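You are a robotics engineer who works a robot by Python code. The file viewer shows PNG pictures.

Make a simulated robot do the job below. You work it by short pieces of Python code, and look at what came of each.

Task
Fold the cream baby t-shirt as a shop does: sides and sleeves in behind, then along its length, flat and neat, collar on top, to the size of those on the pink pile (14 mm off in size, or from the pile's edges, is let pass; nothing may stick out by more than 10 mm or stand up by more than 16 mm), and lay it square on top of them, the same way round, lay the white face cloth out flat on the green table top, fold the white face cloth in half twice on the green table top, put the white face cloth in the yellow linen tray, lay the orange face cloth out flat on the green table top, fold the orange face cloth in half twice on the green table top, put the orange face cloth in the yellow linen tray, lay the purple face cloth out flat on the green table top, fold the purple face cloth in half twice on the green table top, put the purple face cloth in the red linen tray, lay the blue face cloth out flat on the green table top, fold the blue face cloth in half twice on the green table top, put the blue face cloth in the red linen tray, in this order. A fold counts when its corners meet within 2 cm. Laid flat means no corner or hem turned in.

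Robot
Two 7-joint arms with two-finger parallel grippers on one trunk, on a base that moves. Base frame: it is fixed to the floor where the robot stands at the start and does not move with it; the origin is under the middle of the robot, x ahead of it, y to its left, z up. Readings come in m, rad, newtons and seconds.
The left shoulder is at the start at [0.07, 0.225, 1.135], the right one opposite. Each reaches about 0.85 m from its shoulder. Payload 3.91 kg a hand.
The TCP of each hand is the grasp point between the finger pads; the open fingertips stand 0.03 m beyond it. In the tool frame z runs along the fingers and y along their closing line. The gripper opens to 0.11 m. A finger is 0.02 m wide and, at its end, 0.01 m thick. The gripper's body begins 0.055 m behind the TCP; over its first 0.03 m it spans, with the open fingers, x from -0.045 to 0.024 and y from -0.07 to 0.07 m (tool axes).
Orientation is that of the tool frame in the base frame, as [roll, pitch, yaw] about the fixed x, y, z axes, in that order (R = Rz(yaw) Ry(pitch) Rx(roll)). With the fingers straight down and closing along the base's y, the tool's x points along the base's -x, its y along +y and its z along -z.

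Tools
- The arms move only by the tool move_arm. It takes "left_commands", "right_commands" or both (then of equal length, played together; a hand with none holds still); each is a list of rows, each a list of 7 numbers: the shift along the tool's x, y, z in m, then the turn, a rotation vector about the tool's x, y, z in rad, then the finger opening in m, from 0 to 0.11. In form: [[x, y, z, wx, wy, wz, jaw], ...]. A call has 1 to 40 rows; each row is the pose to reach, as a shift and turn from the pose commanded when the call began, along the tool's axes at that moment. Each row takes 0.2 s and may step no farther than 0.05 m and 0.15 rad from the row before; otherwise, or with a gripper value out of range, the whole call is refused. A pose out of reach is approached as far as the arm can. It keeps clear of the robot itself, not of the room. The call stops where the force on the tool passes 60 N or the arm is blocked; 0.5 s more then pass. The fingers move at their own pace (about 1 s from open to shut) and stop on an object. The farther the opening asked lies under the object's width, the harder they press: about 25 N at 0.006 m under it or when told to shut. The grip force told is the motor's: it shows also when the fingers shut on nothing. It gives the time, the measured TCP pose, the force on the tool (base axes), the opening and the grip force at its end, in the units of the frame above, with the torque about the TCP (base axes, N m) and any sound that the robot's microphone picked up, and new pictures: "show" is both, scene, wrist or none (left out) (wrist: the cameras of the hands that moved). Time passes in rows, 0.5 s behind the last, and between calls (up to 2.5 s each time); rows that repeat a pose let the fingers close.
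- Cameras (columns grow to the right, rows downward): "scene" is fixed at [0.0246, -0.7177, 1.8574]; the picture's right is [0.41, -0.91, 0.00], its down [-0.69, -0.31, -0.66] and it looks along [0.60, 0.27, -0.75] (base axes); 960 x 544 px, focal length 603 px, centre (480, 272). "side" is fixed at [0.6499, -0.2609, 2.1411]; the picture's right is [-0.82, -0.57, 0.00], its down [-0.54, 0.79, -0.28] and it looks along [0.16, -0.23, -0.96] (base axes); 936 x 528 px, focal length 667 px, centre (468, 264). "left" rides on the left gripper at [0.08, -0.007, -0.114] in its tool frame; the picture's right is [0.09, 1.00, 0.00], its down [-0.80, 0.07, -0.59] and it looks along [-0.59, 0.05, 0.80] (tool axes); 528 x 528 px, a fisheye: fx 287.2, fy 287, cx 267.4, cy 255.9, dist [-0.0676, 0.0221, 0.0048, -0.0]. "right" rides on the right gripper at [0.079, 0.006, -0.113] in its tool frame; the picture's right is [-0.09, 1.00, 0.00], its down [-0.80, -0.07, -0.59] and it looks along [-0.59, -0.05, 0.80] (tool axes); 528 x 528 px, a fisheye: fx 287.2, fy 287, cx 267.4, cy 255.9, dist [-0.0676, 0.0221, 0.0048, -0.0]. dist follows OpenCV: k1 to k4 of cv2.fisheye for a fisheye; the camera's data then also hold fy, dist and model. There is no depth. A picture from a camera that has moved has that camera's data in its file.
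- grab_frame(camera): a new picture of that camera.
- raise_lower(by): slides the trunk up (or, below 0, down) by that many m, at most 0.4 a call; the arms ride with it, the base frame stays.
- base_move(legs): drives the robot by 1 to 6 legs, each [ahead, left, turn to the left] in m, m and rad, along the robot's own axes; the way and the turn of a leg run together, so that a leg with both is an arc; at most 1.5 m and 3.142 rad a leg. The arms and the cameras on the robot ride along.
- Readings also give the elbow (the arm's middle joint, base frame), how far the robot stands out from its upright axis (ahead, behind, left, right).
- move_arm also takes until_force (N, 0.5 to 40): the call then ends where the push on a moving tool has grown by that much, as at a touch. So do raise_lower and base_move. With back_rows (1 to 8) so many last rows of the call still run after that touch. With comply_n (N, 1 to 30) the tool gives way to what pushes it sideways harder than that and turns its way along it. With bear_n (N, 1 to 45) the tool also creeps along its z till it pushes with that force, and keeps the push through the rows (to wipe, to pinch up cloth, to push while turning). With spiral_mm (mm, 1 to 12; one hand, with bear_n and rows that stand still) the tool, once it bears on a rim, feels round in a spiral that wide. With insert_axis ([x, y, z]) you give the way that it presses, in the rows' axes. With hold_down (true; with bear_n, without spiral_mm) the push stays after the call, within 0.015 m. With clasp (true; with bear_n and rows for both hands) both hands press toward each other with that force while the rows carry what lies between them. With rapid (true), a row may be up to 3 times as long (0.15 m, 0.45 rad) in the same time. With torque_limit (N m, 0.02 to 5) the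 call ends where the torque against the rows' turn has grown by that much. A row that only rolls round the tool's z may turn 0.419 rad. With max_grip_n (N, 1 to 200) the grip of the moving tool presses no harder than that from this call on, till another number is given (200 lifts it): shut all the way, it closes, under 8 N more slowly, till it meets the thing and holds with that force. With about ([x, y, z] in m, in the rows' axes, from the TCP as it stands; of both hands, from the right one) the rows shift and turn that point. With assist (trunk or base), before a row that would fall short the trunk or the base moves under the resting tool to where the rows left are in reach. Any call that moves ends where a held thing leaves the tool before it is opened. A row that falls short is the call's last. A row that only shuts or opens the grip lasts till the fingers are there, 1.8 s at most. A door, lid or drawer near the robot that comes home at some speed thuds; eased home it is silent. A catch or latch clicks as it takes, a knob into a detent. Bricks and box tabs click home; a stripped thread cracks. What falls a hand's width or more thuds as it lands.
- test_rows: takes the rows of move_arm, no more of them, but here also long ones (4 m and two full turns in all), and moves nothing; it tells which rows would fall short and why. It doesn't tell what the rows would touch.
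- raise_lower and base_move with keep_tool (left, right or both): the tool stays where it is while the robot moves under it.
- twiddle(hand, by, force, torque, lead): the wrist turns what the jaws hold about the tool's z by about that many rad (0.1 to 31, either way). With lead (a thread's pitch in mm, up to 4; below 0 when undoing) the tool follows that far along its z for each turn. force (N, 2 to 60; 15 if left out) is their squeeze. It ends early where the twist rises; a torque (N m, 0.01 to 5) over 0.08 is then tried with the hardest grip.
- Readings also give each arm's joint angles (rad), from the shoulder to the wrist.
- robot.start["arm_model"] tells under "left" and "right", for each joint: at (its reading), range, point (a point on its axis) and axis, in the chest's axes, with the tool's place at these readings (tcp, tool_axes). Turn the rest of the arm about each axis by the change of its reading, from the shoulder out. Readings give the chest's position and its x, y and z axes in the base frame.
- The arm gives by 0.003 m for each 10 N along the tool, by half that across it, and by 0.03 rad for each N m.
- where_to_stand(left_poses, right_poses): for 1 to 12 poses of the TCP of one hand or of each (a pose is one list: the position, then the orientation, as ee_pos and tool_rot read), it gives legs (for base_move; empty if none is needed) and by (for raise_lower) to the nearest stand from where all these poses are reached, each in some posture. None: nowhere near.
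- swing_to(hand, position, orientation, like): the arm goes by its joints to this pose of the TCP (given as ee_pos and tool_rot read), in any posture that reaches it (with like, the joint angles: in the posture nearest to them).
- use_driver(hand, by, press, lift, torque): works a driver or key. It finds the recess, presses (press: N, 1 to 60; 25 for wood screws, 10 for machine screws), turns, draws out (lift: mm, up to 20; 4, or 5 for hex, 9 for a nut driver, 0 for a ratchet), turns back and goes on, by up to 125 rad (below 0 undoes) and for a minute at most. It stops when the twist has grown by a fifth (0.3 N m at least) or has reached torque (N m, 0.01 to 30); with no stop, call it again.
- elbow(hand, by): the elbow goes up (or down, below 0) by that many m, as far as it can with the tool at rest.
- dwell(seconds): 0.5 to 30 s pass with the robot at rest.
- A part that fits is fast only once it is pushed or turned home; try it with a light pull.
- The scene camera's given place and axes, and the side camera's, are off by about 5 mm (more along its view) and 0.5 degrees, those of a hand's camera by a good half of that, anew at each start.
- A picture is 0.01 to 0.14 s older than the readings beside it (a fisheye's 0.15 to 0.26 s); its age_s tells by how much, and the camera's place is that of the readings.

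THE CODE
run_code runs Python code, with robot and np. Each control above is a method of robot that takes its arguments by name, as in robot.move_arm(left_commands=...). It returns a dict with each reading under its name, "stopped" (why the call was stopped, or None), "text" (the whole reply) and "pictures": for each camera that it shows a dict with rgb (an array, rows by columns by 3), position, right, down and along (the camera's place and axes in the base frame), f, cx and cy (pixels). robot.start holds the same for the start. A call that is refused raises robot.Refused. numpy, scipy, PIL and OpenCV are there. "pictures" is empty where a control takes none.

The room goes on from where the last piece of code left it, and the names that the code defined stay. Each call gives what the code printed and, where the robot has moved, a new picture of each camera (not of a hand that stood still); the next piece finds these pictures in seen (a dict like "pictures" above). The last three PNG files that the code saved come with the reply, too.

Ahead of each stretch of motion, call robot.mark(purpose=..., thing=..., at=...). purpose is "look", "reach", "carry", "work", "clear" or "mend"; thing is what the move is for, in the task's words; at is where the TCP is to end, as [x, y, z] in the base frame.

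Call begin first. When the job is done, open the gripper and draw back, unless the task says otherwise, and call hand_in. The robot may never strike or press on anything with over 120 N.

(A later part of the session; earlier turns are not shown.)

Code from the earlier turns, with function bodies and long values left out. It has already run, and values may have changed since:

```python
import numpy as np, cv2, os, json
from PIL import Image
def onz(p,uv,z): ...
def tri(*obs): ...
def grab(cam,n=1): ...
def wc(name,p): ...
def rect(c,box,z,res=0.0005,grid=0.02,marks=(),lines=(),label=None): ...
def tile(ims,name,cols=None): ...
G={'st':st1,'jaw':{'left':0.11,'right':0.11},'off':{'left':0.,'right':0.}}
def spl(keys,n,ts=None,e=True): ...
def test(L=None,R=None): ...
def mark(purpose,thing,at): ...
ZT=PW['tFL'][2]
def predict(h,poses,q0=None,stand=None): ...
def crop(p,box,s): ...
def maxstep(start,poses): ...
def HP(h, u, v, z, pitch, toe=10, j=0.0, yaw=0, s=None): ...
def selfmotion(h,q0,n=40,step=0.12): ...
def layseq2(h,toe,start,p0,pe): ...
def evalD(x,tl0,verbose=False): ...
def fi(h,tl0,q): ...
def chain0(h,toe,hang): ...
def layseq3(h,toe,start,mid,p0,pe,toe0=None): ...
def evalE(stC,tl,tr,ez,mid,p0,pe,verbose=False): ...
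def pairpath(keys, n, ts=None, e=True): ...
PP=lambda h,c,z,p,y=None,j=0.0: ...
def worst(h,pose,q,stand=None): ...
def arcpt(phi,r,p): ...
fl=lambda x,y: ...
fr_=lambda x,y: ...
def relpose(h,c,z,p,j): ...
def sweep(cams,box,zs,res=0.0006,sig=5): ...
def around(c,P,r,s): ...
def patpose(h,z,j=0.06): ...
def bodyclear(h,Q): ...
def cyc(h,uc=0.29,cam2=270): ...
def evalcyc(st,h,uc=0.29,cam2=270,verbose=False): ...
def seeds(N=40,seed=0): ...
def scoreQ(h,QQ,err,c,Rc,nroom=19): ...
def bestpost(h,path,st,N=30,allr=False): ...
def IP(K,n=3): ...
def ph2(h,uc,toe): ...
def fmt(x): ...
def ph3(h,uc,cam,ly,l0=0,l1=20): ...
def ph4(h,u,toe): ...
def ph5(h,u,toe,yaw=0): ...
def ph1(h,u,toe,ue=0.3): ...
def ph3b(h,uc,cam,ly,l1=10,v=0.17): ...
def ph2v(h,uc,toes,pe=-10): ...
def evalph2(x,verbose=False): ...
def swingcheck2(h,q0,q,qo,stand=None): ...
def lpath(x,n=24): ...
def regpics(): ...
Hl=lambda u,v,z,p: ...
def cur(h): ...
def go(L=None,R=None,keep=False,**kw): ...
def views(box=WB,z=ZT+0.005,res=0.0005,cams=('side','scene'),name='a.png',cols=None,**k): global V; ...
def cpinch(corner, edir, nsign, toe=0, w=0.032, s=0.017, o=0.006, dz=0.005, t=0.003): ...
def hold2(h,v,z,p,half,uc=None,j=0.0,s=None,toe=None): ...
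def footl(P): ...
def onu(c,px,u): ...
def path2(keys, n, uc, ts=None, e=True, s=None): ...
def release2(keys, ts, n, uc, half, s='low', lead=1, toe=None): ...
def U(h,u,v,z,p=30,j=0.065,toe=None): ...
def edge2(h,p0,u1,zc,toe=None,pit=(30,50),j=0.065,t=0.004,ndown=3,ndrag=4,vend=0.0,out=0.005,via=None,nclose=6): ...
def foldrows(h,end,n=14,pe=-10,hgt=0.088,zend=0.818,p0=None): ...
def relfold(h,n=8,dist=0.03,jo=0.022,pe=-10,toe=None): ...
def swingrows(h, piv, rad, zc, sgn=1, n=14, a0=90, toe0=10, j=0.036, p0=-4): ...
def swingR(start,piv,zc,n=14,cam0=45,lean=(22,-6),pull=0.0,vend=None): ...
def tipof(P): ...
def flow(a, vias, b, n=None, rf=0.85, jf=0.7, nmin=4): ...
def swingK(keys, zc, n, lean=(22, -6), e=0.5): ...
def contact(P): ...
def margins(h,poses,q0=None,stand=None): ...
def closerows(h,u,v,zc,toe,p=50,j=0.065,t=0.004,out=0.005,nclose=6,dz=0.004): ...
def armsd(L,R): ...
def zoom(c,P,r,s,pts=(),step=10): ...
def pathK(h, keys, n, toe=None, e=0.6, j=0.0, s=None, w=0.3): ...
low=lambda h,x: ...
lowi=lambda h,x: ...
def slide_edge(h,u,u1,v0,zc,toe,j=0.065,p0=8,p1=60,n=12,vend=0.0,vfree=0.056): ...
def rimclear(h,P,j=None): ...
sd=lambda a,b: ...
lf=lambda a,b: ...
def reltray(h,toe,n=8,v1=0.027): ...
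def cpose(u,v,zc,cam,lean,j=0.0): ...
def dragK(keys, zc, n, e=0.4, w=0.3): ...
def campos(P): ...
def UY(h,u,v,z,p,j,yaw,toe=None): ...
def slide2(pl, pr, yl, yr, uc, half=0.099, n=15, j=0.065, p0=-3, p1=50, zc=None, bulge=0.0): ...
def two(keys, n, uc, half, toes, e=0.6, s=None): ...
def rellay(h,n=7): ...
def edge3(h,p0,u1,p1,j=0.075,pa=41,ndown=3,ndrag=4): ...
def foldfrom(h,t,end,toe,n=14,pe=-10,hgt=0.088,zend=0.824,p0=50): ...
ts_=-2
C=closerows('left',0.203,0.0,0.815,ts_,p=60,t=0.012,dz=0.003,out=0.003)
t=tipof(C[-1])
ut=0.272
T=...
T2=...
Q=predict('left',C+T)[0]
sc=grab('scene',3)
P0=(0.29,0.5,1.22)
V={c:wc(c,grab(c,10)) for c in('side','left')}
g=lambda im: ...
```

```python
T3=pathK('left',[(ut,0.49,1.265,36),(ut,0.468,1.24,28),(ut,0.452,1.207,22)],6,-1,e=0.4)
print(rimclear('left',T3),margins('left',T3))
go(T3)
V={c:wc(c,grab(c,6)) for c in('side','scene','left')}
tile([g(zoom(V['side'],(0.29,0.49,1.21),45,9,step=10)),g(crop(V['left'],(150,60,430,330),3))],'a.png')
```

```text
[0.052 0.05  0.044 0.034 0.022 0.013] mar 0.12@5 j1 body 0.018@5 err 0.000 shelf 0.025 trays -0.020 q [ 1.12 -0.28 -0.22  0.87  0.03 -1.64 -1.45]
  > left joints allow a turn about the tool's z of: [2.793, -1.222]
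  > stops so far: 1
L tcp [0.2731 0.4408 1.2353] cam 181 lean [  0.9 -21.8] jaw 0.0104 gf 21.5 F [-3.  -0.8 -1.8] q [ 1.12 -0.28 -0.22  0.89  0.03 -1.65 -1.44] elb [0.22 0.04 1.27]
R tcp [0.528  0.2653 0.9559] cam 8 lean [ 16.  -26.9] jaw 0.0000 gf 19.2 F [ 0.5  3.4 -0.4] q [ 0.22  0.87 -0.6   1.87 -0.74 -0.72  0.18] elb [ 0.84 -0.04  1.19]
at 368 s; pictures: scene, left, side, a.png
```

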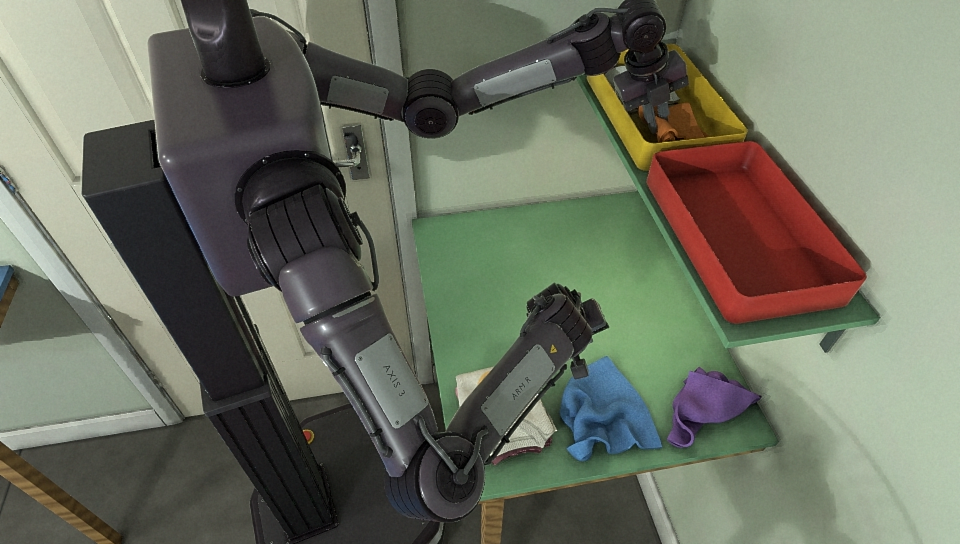

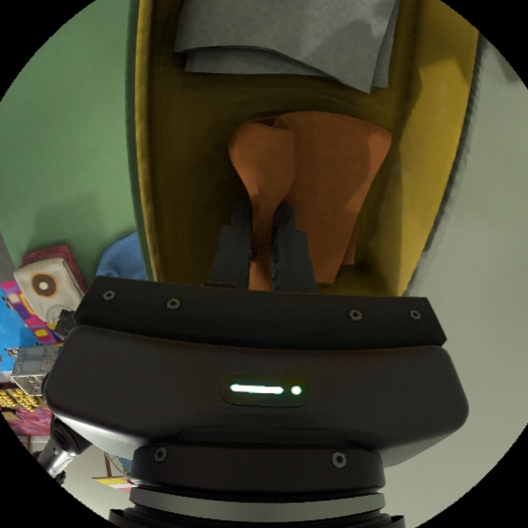

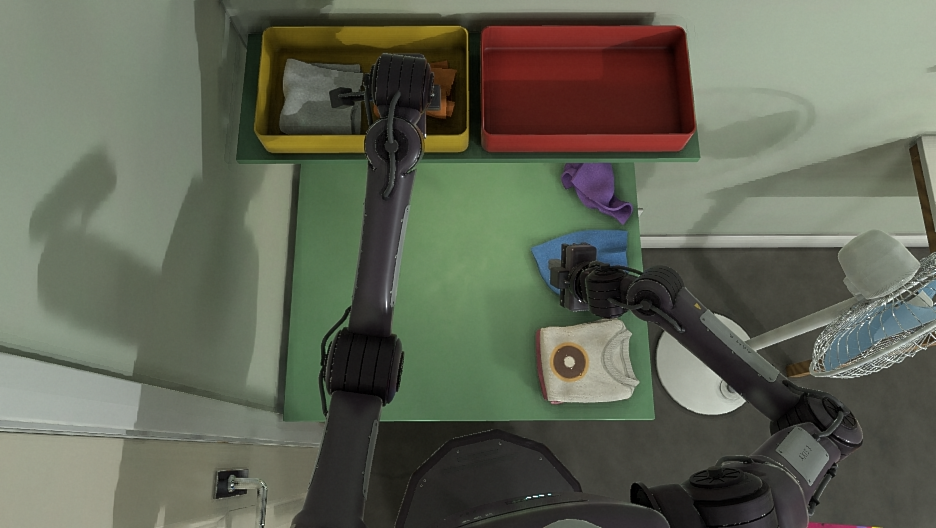

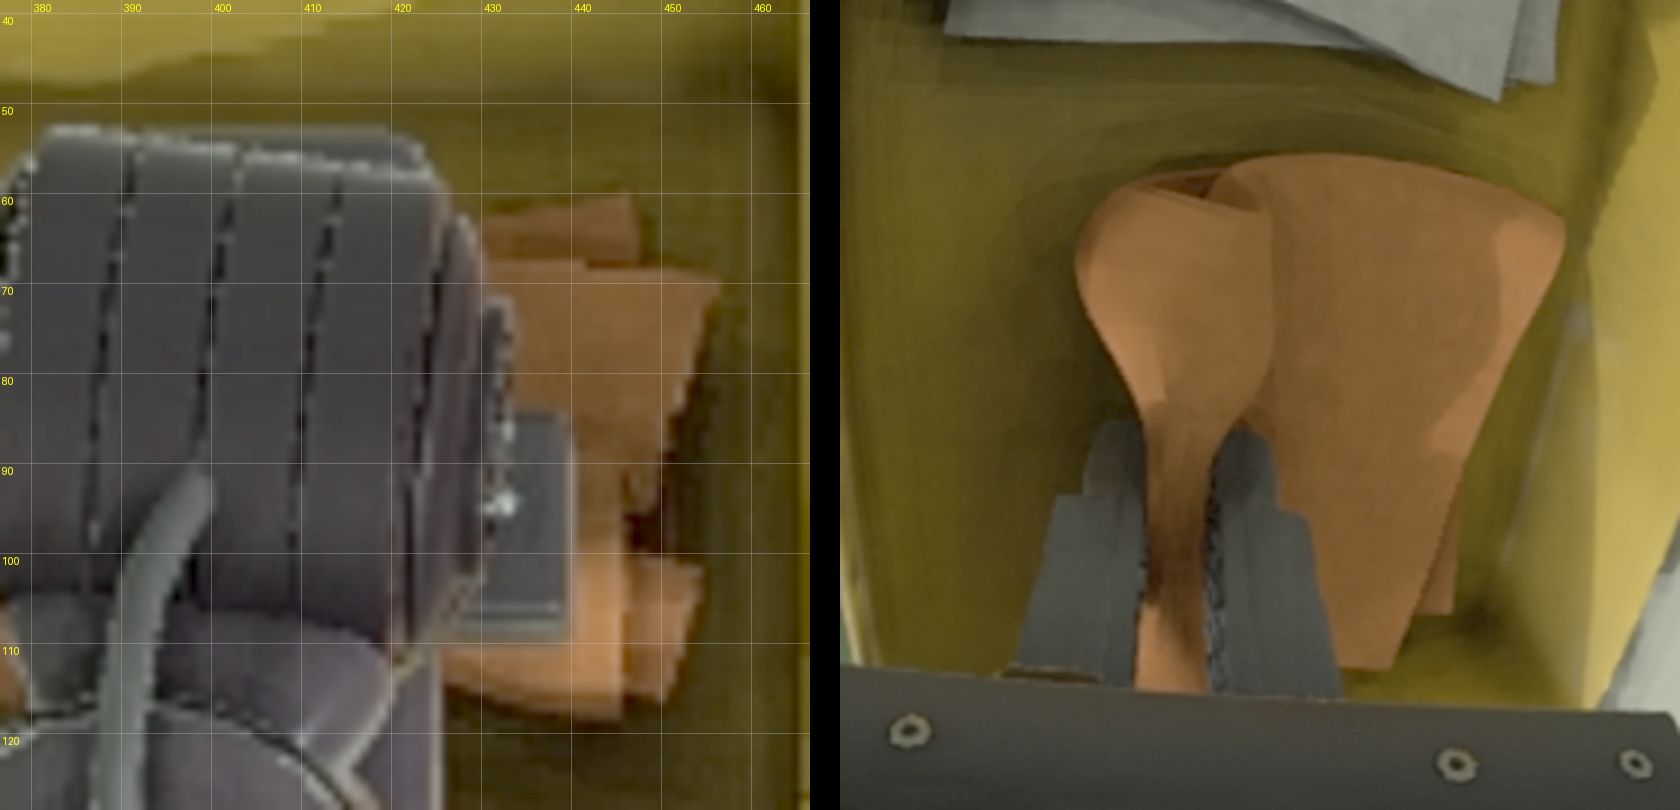

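```python
lf=lambda a,b:np.array([150,60])+(np.array([a-840,b])+.5)/3-.5
P3=tri((V['side'],(446,60.3)),(V['left'],lf(1453,614)));P4=tri((V['side'],(456,70)),(V['left'],lf(1392,668)));print(P3,P4,np.linalg.norm((P3[0]-P4[0])[:2]))
print(onz(V['left'],lf(1563,225),1.21),onz(V['side'],(453,102),1.225))
tile([g(zoom(V['scene'],(0.28,0.49,1.21),45,9,step=10)),g(crop(V['left'],(280,190,400,300),7))],'a.png')
```

```text
(array([0.326 , 0.5371, 1.2047]), [np.float64(9.103809126894408e-05), np.float64(9.103809126910113e-05)]) (array([0.3418, 0.5208, 1.2038]), [np.float64(0.0005140437561714976), np.float64(0.0005140437561717095)]) 0.022667708922225582
[0.2178 0.5344 1.21  ] [0.3376 0.4513 1.225 ]
at 368 s; pictures: a.png
```

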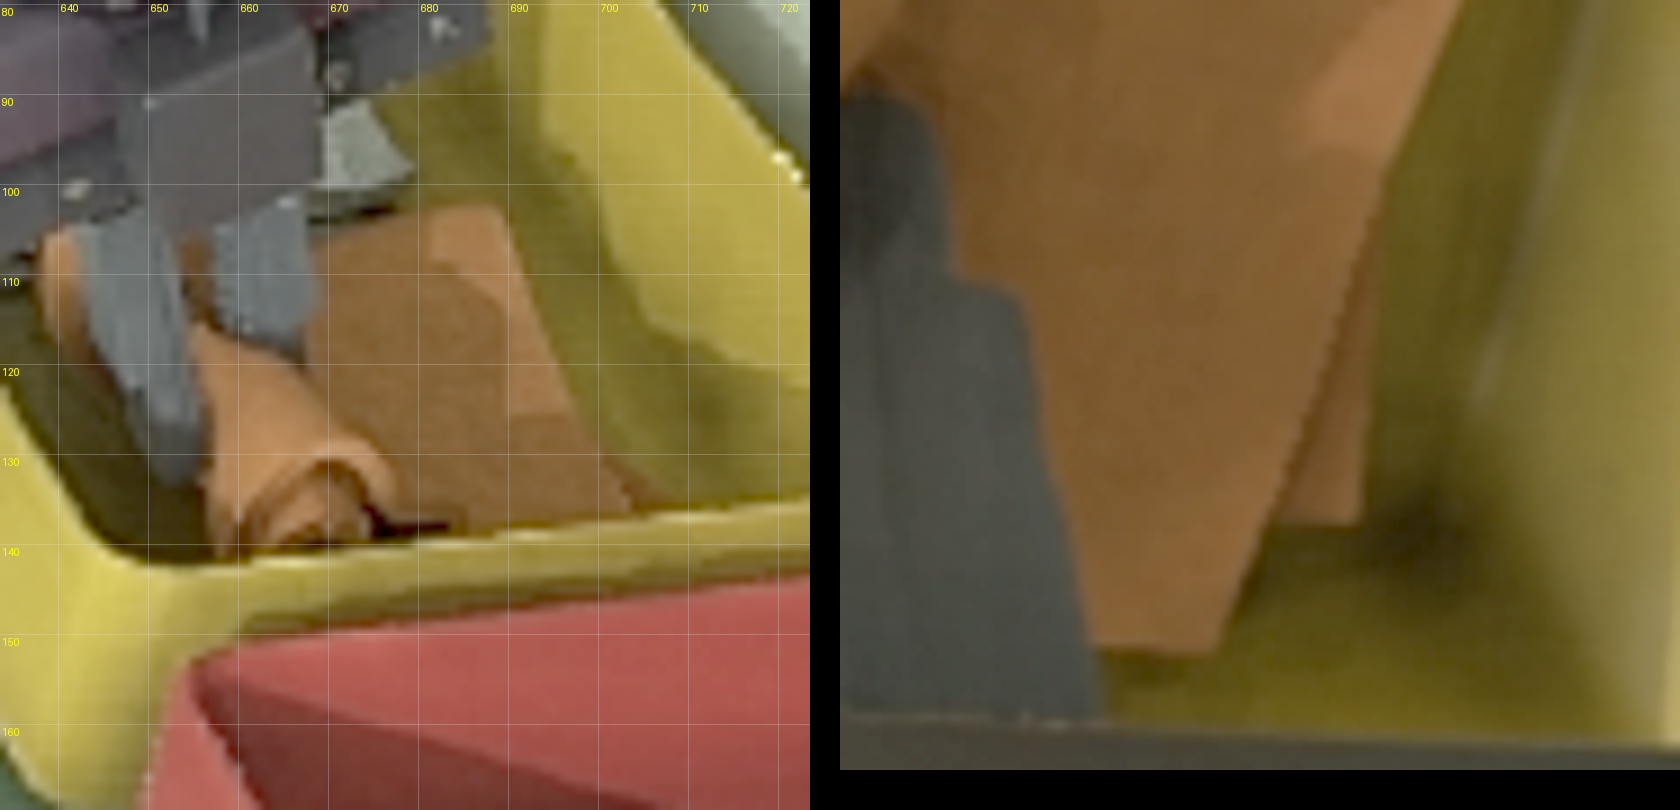

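```python
Lr=reltray('left',-1)
print(rimclear('left',Lr),margins('left',Lr))
assert rimclear('left',Lr).min()>0.007
mark('clear','orange face cloth',Lr[-1][0])
go(Lr)
V={c:wc(c,grab(c,8)) for c in('side','scene','left')}
tile([g(zoom(V['side'],(0.29,0.49,1.21),50,6,step=10)),g(zoom(V['scene'],(0.28,0.49,1.21),50,6,step=10)),g(zoom(V['left'],(0.28,0.48,1.205),90,3.4,step=20))],'a.png')
```

```text
[0.013 0.014 0.014 0.013 0.014 0.02  0.025 0.038] mar 0.10@2 j1 body 0.018@0 err 0.000 shelf 0.027 trays -0.020 q [ 1.15 -0.28 -0.21  1.05  0.02 -1.79 -1.44]
  > left joints allow a turn about the tool's z of: [2.793, -1.047]
  > stops so far: 1
L tcp [0.273  0.4164 1.3107] cam 180 lean [  1.3 -24.7] jaw 0.0304 gf 0.0 F [-3.2 -0.  -3.3] q [ 1.15 -0.28 -0.22  1.07  0.   -1.81 -1.43] elb [0.22 0.04 1.28]
R tcp [0.528  0.2649 0.956 ] cam 8 lean [ 16.  -26.9] jaw 0.0000 gf 19.2 F [ 1.2  1.9 -1.4] q [ 0.22  0.87 -0.6   1.87 -0.74 -0.72  0.18] elb [ 0.84 -0.04  1.19]
at 369 s; pictures: scene, left, side, a.png
```

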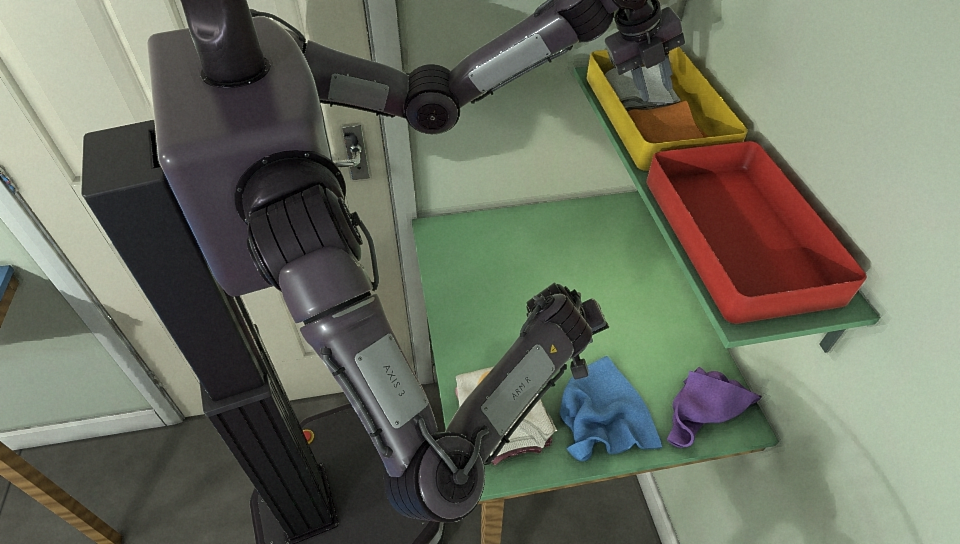

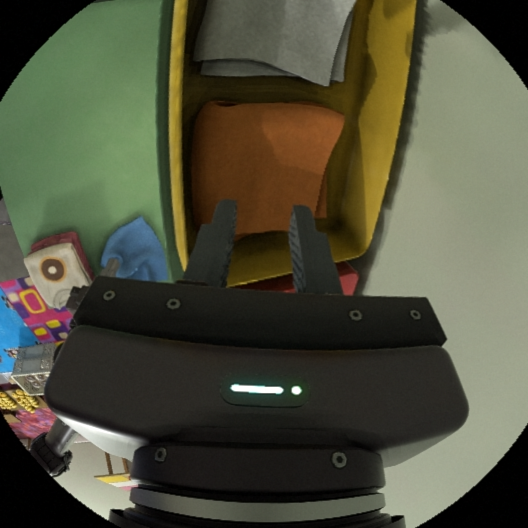

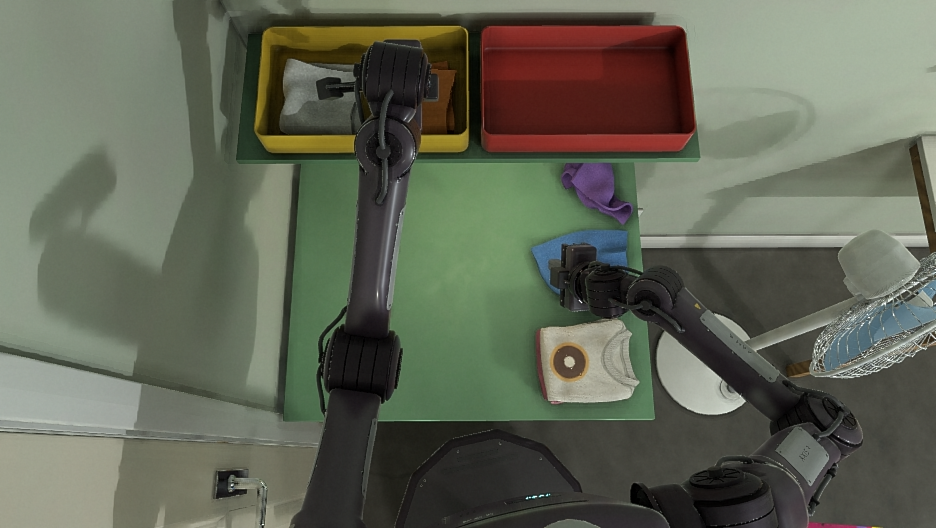

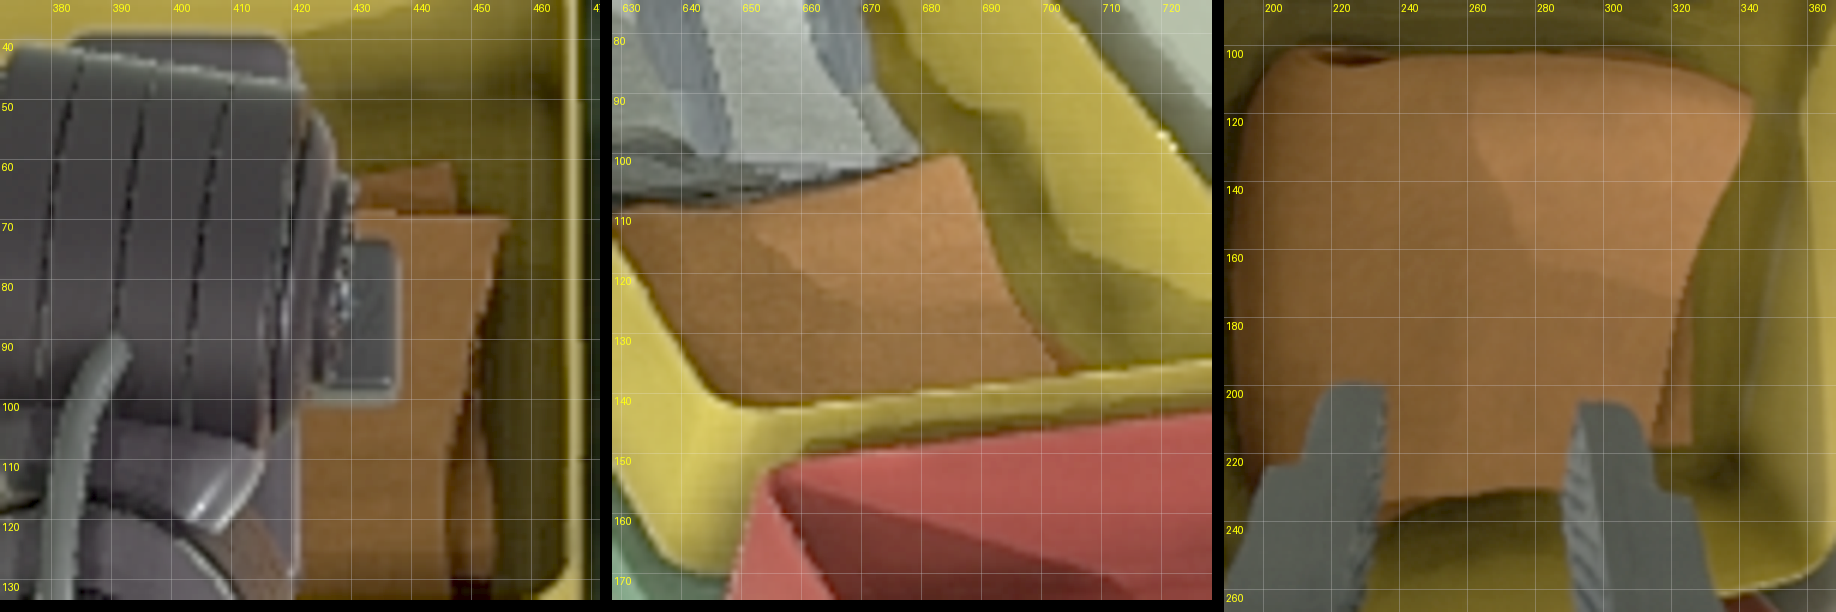

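```python
def hpc(h,u,v,z,p,toe,yaw=0):
    P=HP(h,u,v,z,p,toe,0,yaw);return (P[0]+np.array([u,v,z])-contact(P),P[1],0.0)
for toe,p in[(8,28),(14,28),(14,33),(20,30)]:
    P1=hpc('left',0.318,0.478,1.206,p,toe);P2=hpc('left',0.305,0.497,1.204,p,toe)
    A=flow(cur('left'),[(0.31,0.47,1.25)],P1,n=7);S=spl([P1,P2],4)
    print(toe,p,margins('left',A+S),rimclear('left',A+S,0.0).min(),test(A+S))
print(tri((V['side'],(445,115)),(V['left'],(228,232))))
```

```text
8 28 mar 0.04@6 j1 body 0.011@6 err 0.000 shelf 0.025 trays -0.020 q [ 1.3  -0.36 -0.01  0.52 -0.01 -1.34 -1.48] 0.009 every row is in reach
14 28 mar 0.02@6 j1 body 0.011@6 err 0.000 shelf 0.026 trays -0.020 q [ 1.29 -0.37  0.13  0.54  0.02 -1.34 -1.59] 0.006 every row is in reach
14 33 mar 0.03@5 j1 body 0.008@6 err 0.000 shelf 0.025 trays -0.020 q [ 1.16 -0.37  0.07  0.74 -0.05 -1.33 -1.56] 0.001 every row is in reach
20 30 mar 0.01@5 j1 body 0.009@6 err 0.000 shelf 0.026 trays -0.020 q [ 1.24 -0.39  0.25  0.62  0.01 -1.35 -1.7 ] 0.0 every row is in reach
(array([0.3245, 0.4339, 1.2123]), [np.float64(0.002068503693116588), np.float64(0.002068503693116579)])
at 369 s; pictures: scene, side
```

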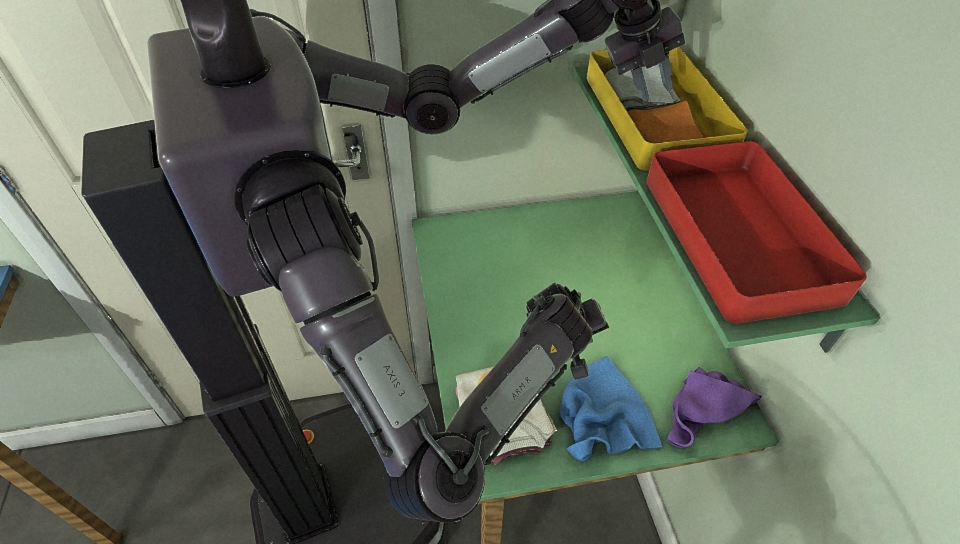

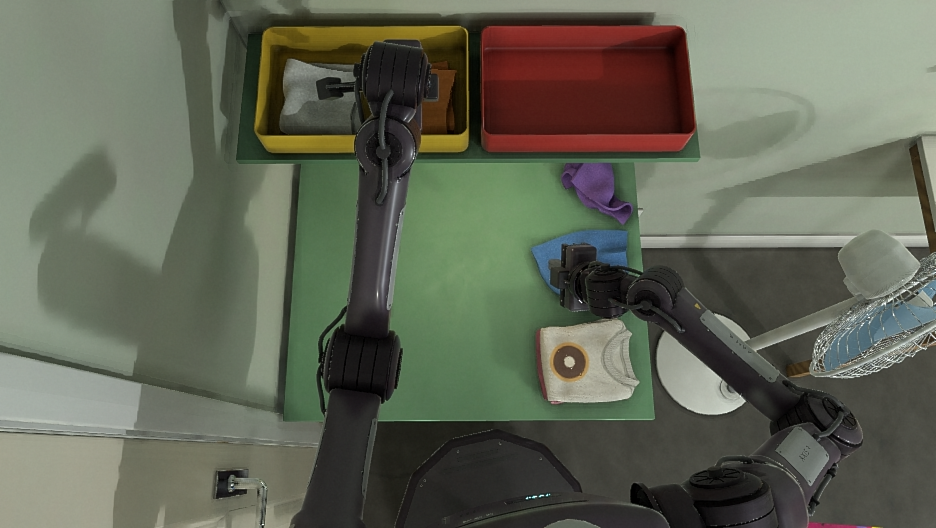

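```python
for toe,p,u0 in[(0,26,0.312),(-4,26,0.312),(3,26,0.312),(0,26,0.305),(-8,26,0.312)]:
    P1=hpc('left',u0,0.472,1.206,p,toe);P2=hpc('left',u0-0.011,0.490,1.205,p+2,toe)
    A=flow(cur('left'),[(u0-0.006,0.465,1.25)],P1,n=7);S=spl([P1,P2],4)
    print(toe,p,u0,margins('left',A+S),rimclear('left',A+S,0.0).min())
print(worst('left',None,np.array(G['st']['left_joint angles'])))
```

```text
0 26 0.312 mar 0.06@5 j1 body 0.013@6 err 0.000 shelf 0.025 trays -0.020 q [ 1.27 -0.34 -0.19  0.58  0.02 -1.39 -1.4 ] 0.012
-4 26 0.312 mar 0.06@6 j1 body 0.014@6 err 0.000 shelf 0.026 trays -0.020 q [ 1.28 -0.33 -0.27  0.56  0.03 -1.39 -1.36] 0.01
3 26 0.312 mar 0.05@6 j1 body 0.013@6 err 0.000 shelf 0.026 trays -0.020 q [ 1.25 -0.34 -0.13  0.6   0.01 -1.39 -1.43] 0.011
0 26 0.305 mar 0.07@5 j1 body 0.014@6 err 0.000 shelf 0.025 trays -0.020 q [ 1.26 -0.33 -0.19  0.6   0.02 -1.4  -1.41] 0.012
-8 26 0.312 mar 0.06@10 j1 body 0.014@6 err 0.000 shelf 0.026 trays -0.020 q [ 1.31 -0.34 -0.34  0.52  0.03 -1.4  -1.31] 0.009
{'trays': 0.037}
at 369 s; pictures: none, as the robot has not moved
```

```python
P1=hpc('left',0.312,0.472,1.2065,26,0)
A=flow(cur('left'),[(0.305,0.465,1.25)],P1,n=6)
mark('mend','orange face cloth',P1[0])
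go(A,keep=True)
def traylook(c=(0.3,0.49,1.205)):
    global V
    V={k:wc(k,grab(k,8)) for k in('side','scene','left')}
    tile([g(zoom(V['side'],c,45,8,step=10)),g(crop(V['left'],(190,110,430,310),3.6))],'a.png')
traylook()
```

```text
> left joints allow a turn about the tool's z of: [2.443, 0.0]
  > stops so far: 1
L tcp [0.3124 0.4673 1.2366] cam 180 lean [ -0.2 -26. ] jaw 0.0000 gf 18.5 F [-0.8  0.1 -2.8] q [ 1.2  -0.34 -0.22  0.73  0.01 -1.5  -1.38] elb [0.24 0.04 1.3 ]
R tcp [0.528  0.2653 0.9558] cam 8 lean [ 16.1 -26.9] jaw 0.0000 gf 18.9 F [ 0.3  2.9 -1.1] q [ 0.22  0.87 -0.6   1.87 -0.74 -0.72  0.18] elb [ 0.84 -0.04  1.19]
at 371 s; pictures: scene, left, side, a.png
```

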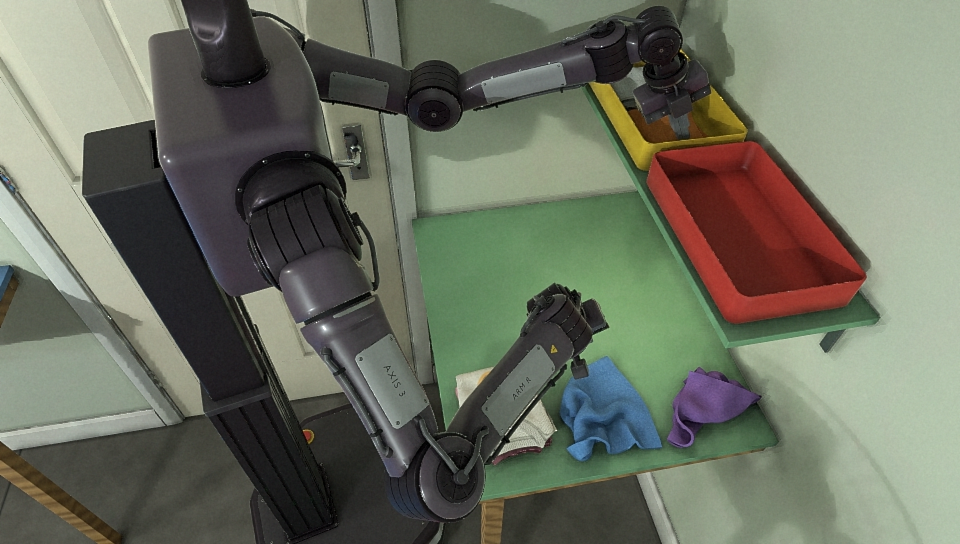

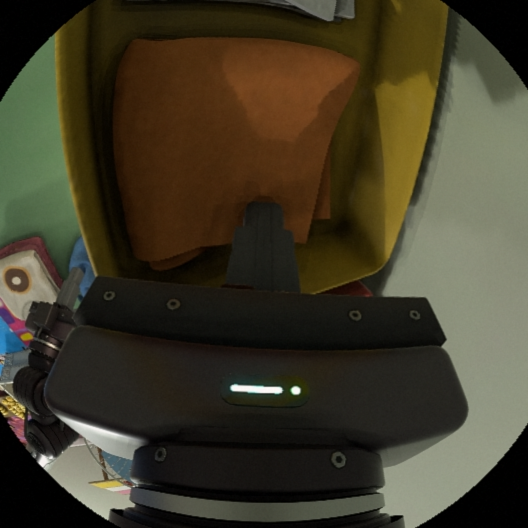

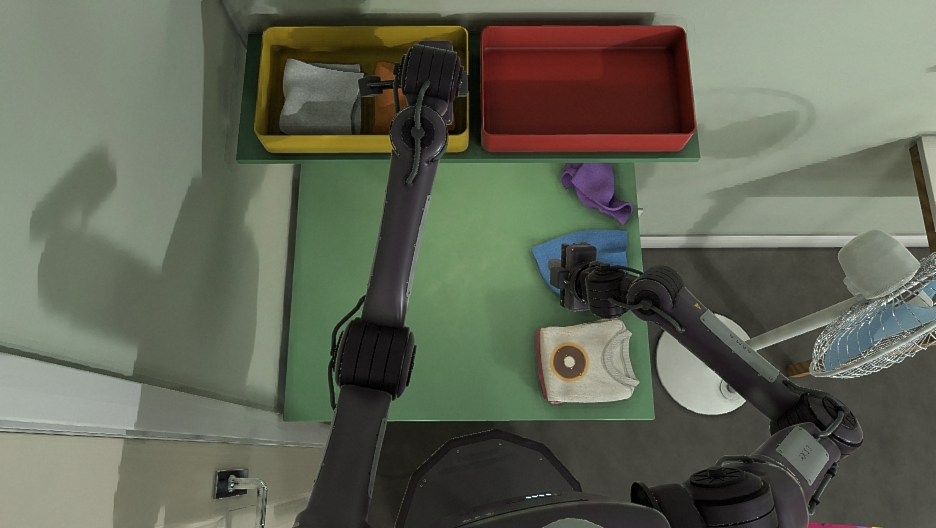

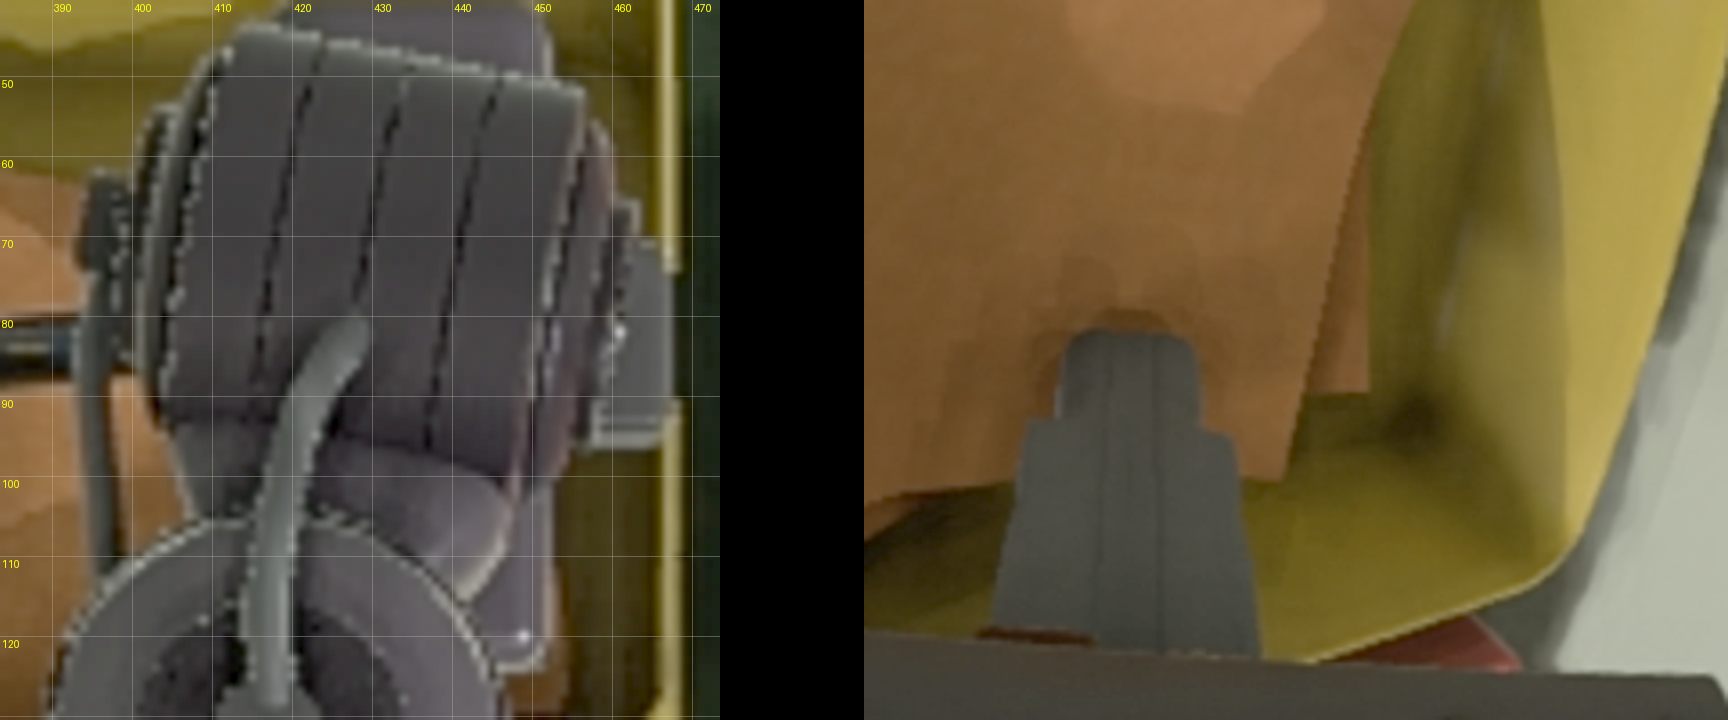

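```python
lf2=lambda a,b:np.array([190,110])+(np.array([a-864,b])+.5)/3.6-.5
print('before',onz(V['left'],lf2(1369,391),1.2045),onz(V['left'],lf2(1283,478),1.204))
S=[hpc('left',0.312-0.009*s,0.472+0.012*s,1.2065-0.0035*min(1,s*2+0.3),26+s,0) for s in(0.1,0.4,0.75,1)]
mark('mend','orange face cloth',S[-1][0])
go(S,keep=True)
traylook()
```

```text
before [0.3253 0.5361 1.2045] [0.3425 0.5194 1.204 ]
  > left joints allow a turn about the tool's z of: [2.443, -0.175]
  > stops so far: 1
L tcp [0.3032 0.478  1.2331] cam 180 lean [ -0.3 -26.8] jaw 0.0000 gf 18.2 F [-3.1 -0.2 -2.6] q [ 1.23 -0.33 -0.2   0.66  0.   -1.44 -1.39] elb [0.24 0.05 1.3 ]
R tcp [0.5281 0.2654 0.9558] cam 8 lean [ 16.  -26.9] jaw 0.0000 gf 18.7 F [ 0.2  3.  -1.2] q [ 0.22  0.87 -0.6   1.87 -0.74 -0.72  0.18] elb [ 0.84 -0.04  1.19]
at 373 s; pictures: scene, left, side, a.png
```

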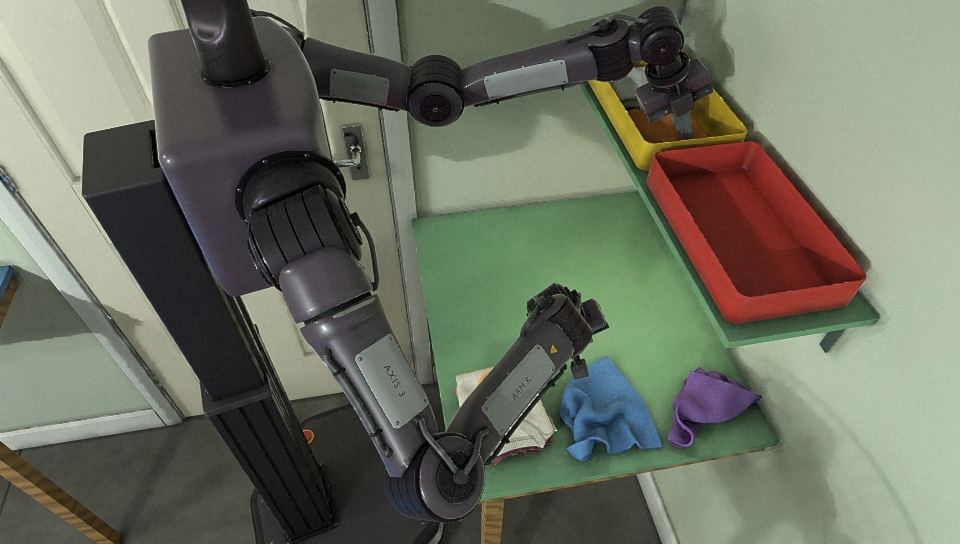

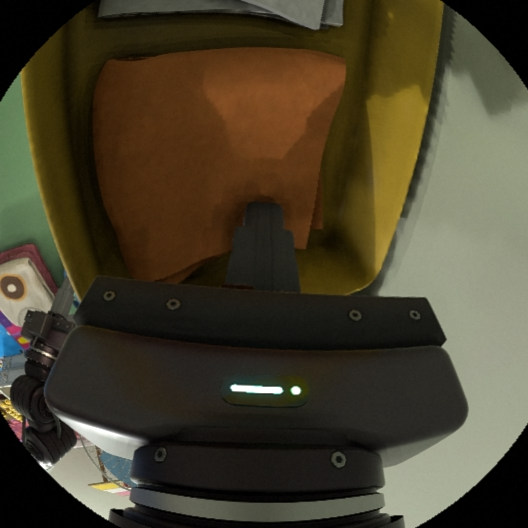

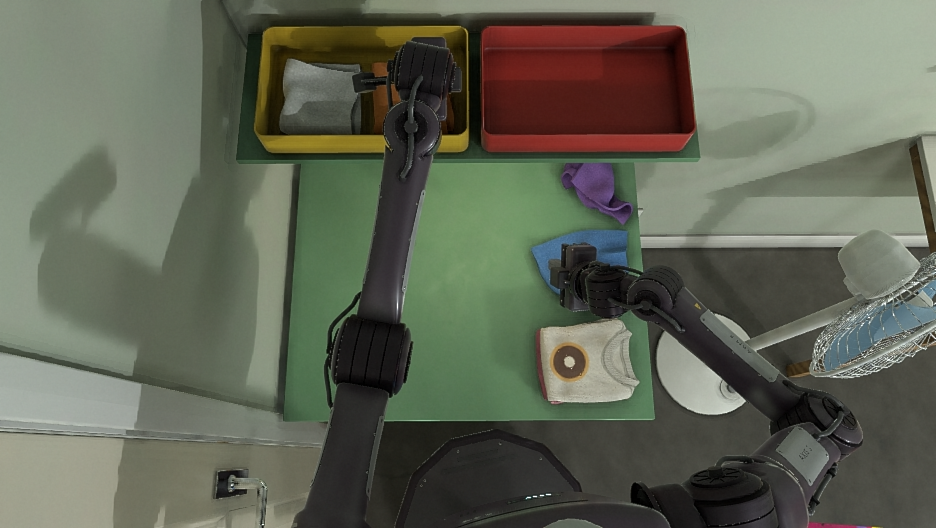

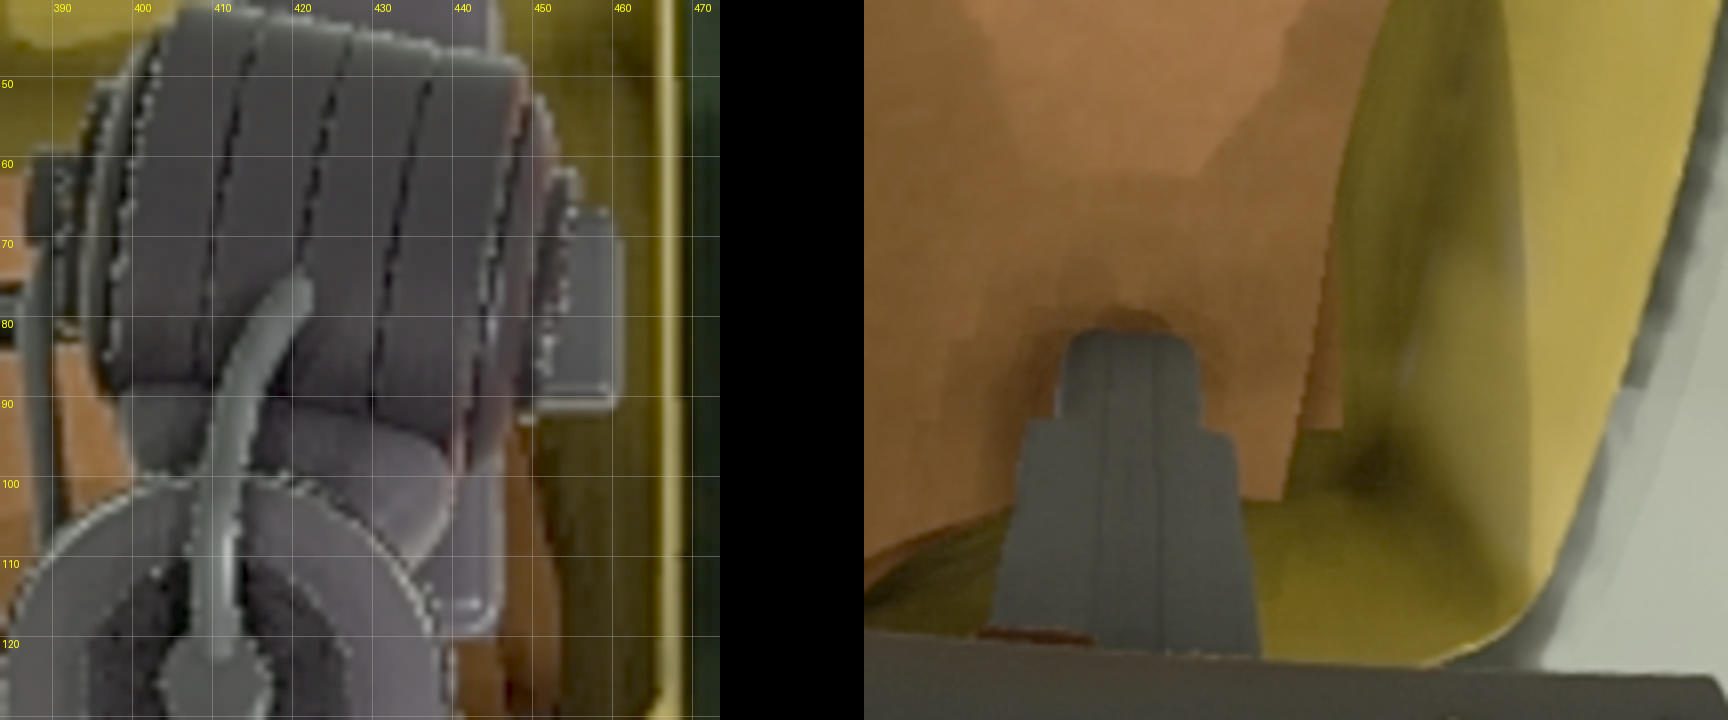

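```python
a,b=onz(V['left'],lf2(1342,428),1.2045),onz(V['left'],lf2(1282,500),1.204);print(a,b,np.linalg.norm((a-b)[:2]))
print('loop',onz(V['left'],(346,62),1.21),'fold corner',onz(V['left'],(106,61),1.205))
```

```text
[0.322  0.5399 1.2045] [0.3366 0.529  1.204 ] 0.01821185027125079
loop [0.2098 0.5316 1.21  ] fold corner [0.2144 0.4138 1.205 ]
at 373 s; pictures: none, as the robot has not moved
```

```python
S=[hpc('left',0.303-0.008*s,0.484+0.002*s,1.203,27,0) for s in(0.3,0.75,1)]
Up=flow(S[-1],[tipof(S[-1])+[0,0,0.02]],HP('left',0.255,0.44,1.285,30,-1),n=6)
print(margins('left',S+Up),rimclear('left',S+Up,0.0).min())
mark('mend','orange face cloth',Up[-1][0])
go(S+[S[-1]]+Up)
V={k:wc(k,grab(k,10)) for k in('side','scene','left')}
tile([g(zoom(V['side'],(0.31,0.50,1.205),35,11,step=5)),g(zoom(V['left'],(0.31,0.50,1.205),70,5.5,step=10))],'a.png')
```

```text
mar 0.07@0 j1 body 0.015@0 err 0.000 shelf 0.023 trays -0.020 q [ 1.1  -0.25 -0.22  1.12  0.05 -1.72 -1.49] 0.011
  > left joints allow a turn about the tool's z of: [2.967, -1.222]
  > stops so far: 1
L tcp [0.2553 0.4253 1.3115] cam 180 lean [  0.9 -30. ] jaw 0.0000 gf 18.1 F [-1.5 -0.9 -2.8] q [ 1.1  -0.25 -0.19  1.14 -0.06 -1.73 -1.4 ] elb [0.21 0.04 1.27]
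R tcp [0.528  0.2654 0.9559] cam 8 lean [ 16.  -26.9] jaw 0.0000 gf 19.1 F [ 0.3  3.2 -1.7] q [ 0.22  0.87 -0.6   1.87 -0.74 -0.72  0.18] elb [ 0.84 -0.04  1.19]
at 376 s; pictures: scene, left, side, a.png
```

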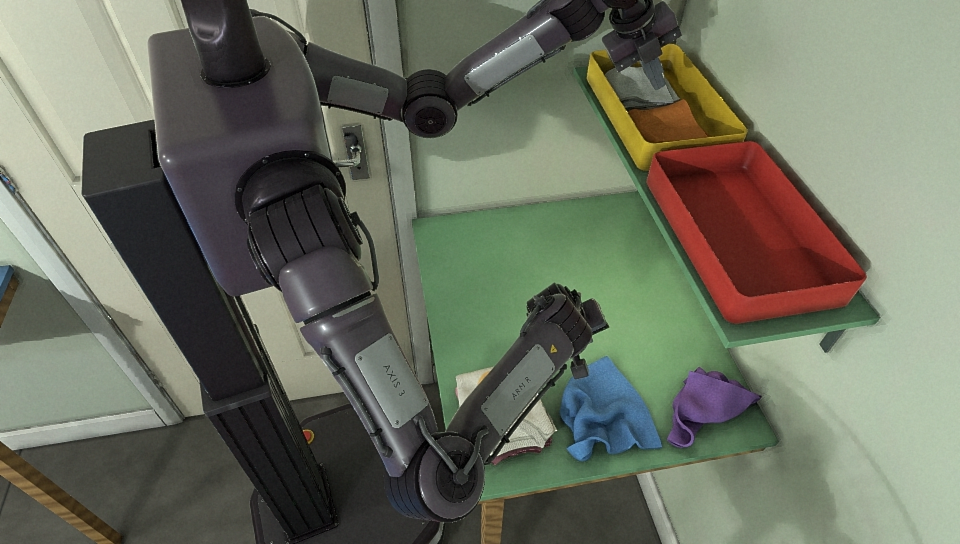

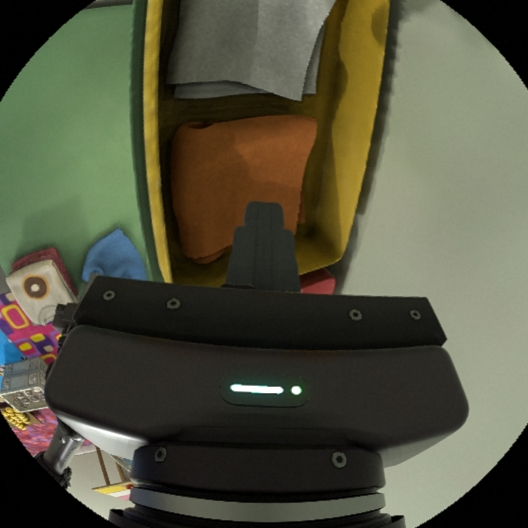

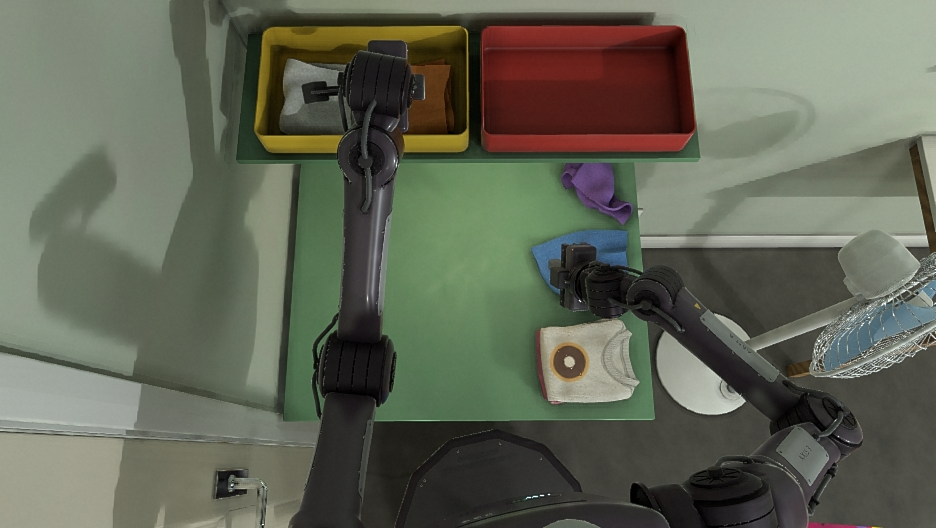

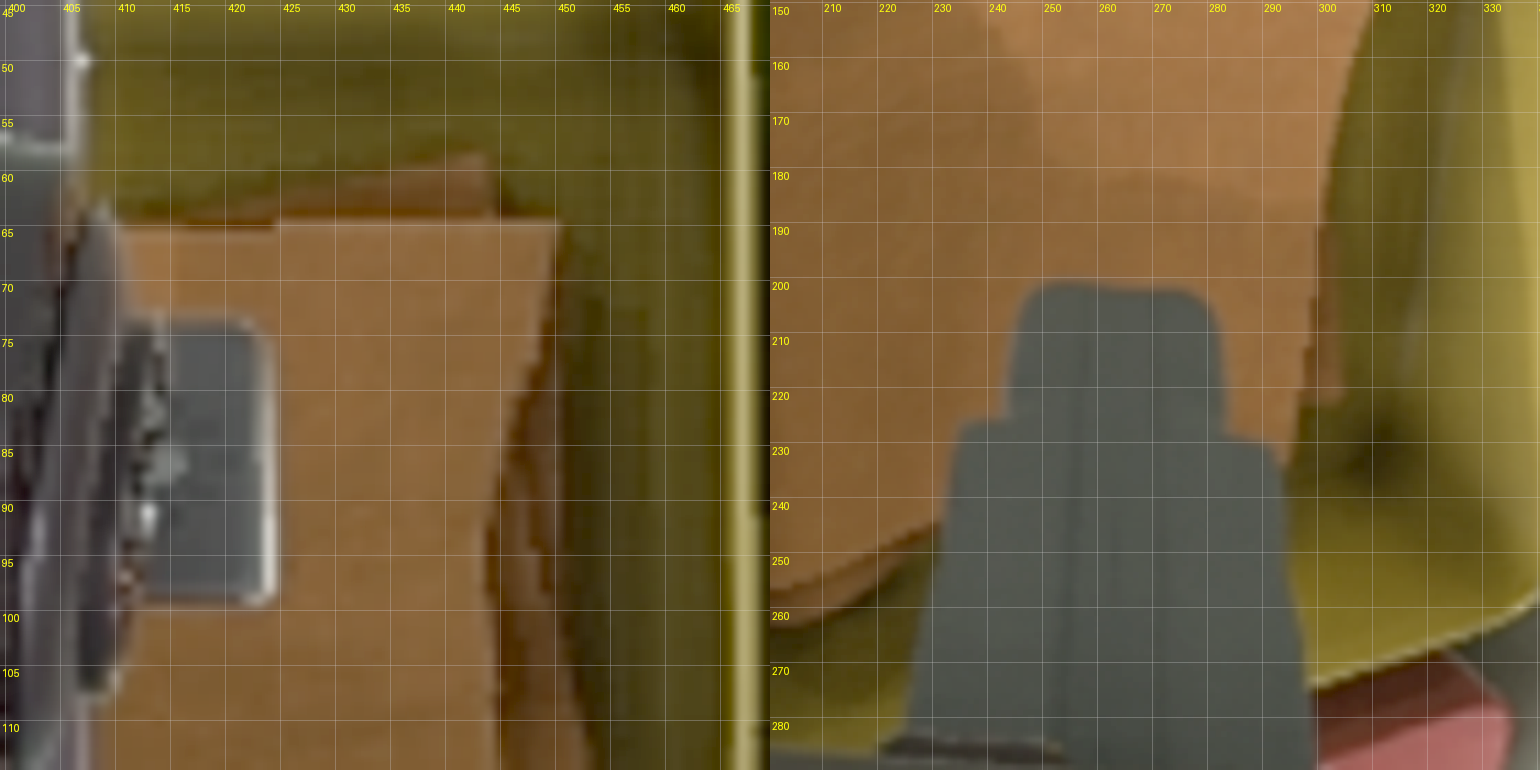

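```python
print(onz(V['side'],(443.3,58.7),1.2045),onz(V['side'],(450,65),1.204),onz(V['side'],(450,70),1.187))
V={c:wc(c,grab(c,10)) for c in('side','scene','right')}
bx=(0.52,0.37,0.76,0.63)
tile([g(rect(V[c],bx,ZT+0.006,0.0004,label=c)) for c in('scene','side','right')]+[g(zoom(V['scene'],(0.63,0.51,0.81),55,5.4)),g(zoom(V['right'],(0.63,0.51,0.81),70,4.2)),g(zoom(V['side'],(0.63,0.48,0.81),45,6.6))],'a.png',3)
```

```text
[0.3217 0.5402 1.2045] [0.3324 0.5291 1.204 ] [0.332  0.5308 1.187 ]
at 376 s; pictures: a.png
```

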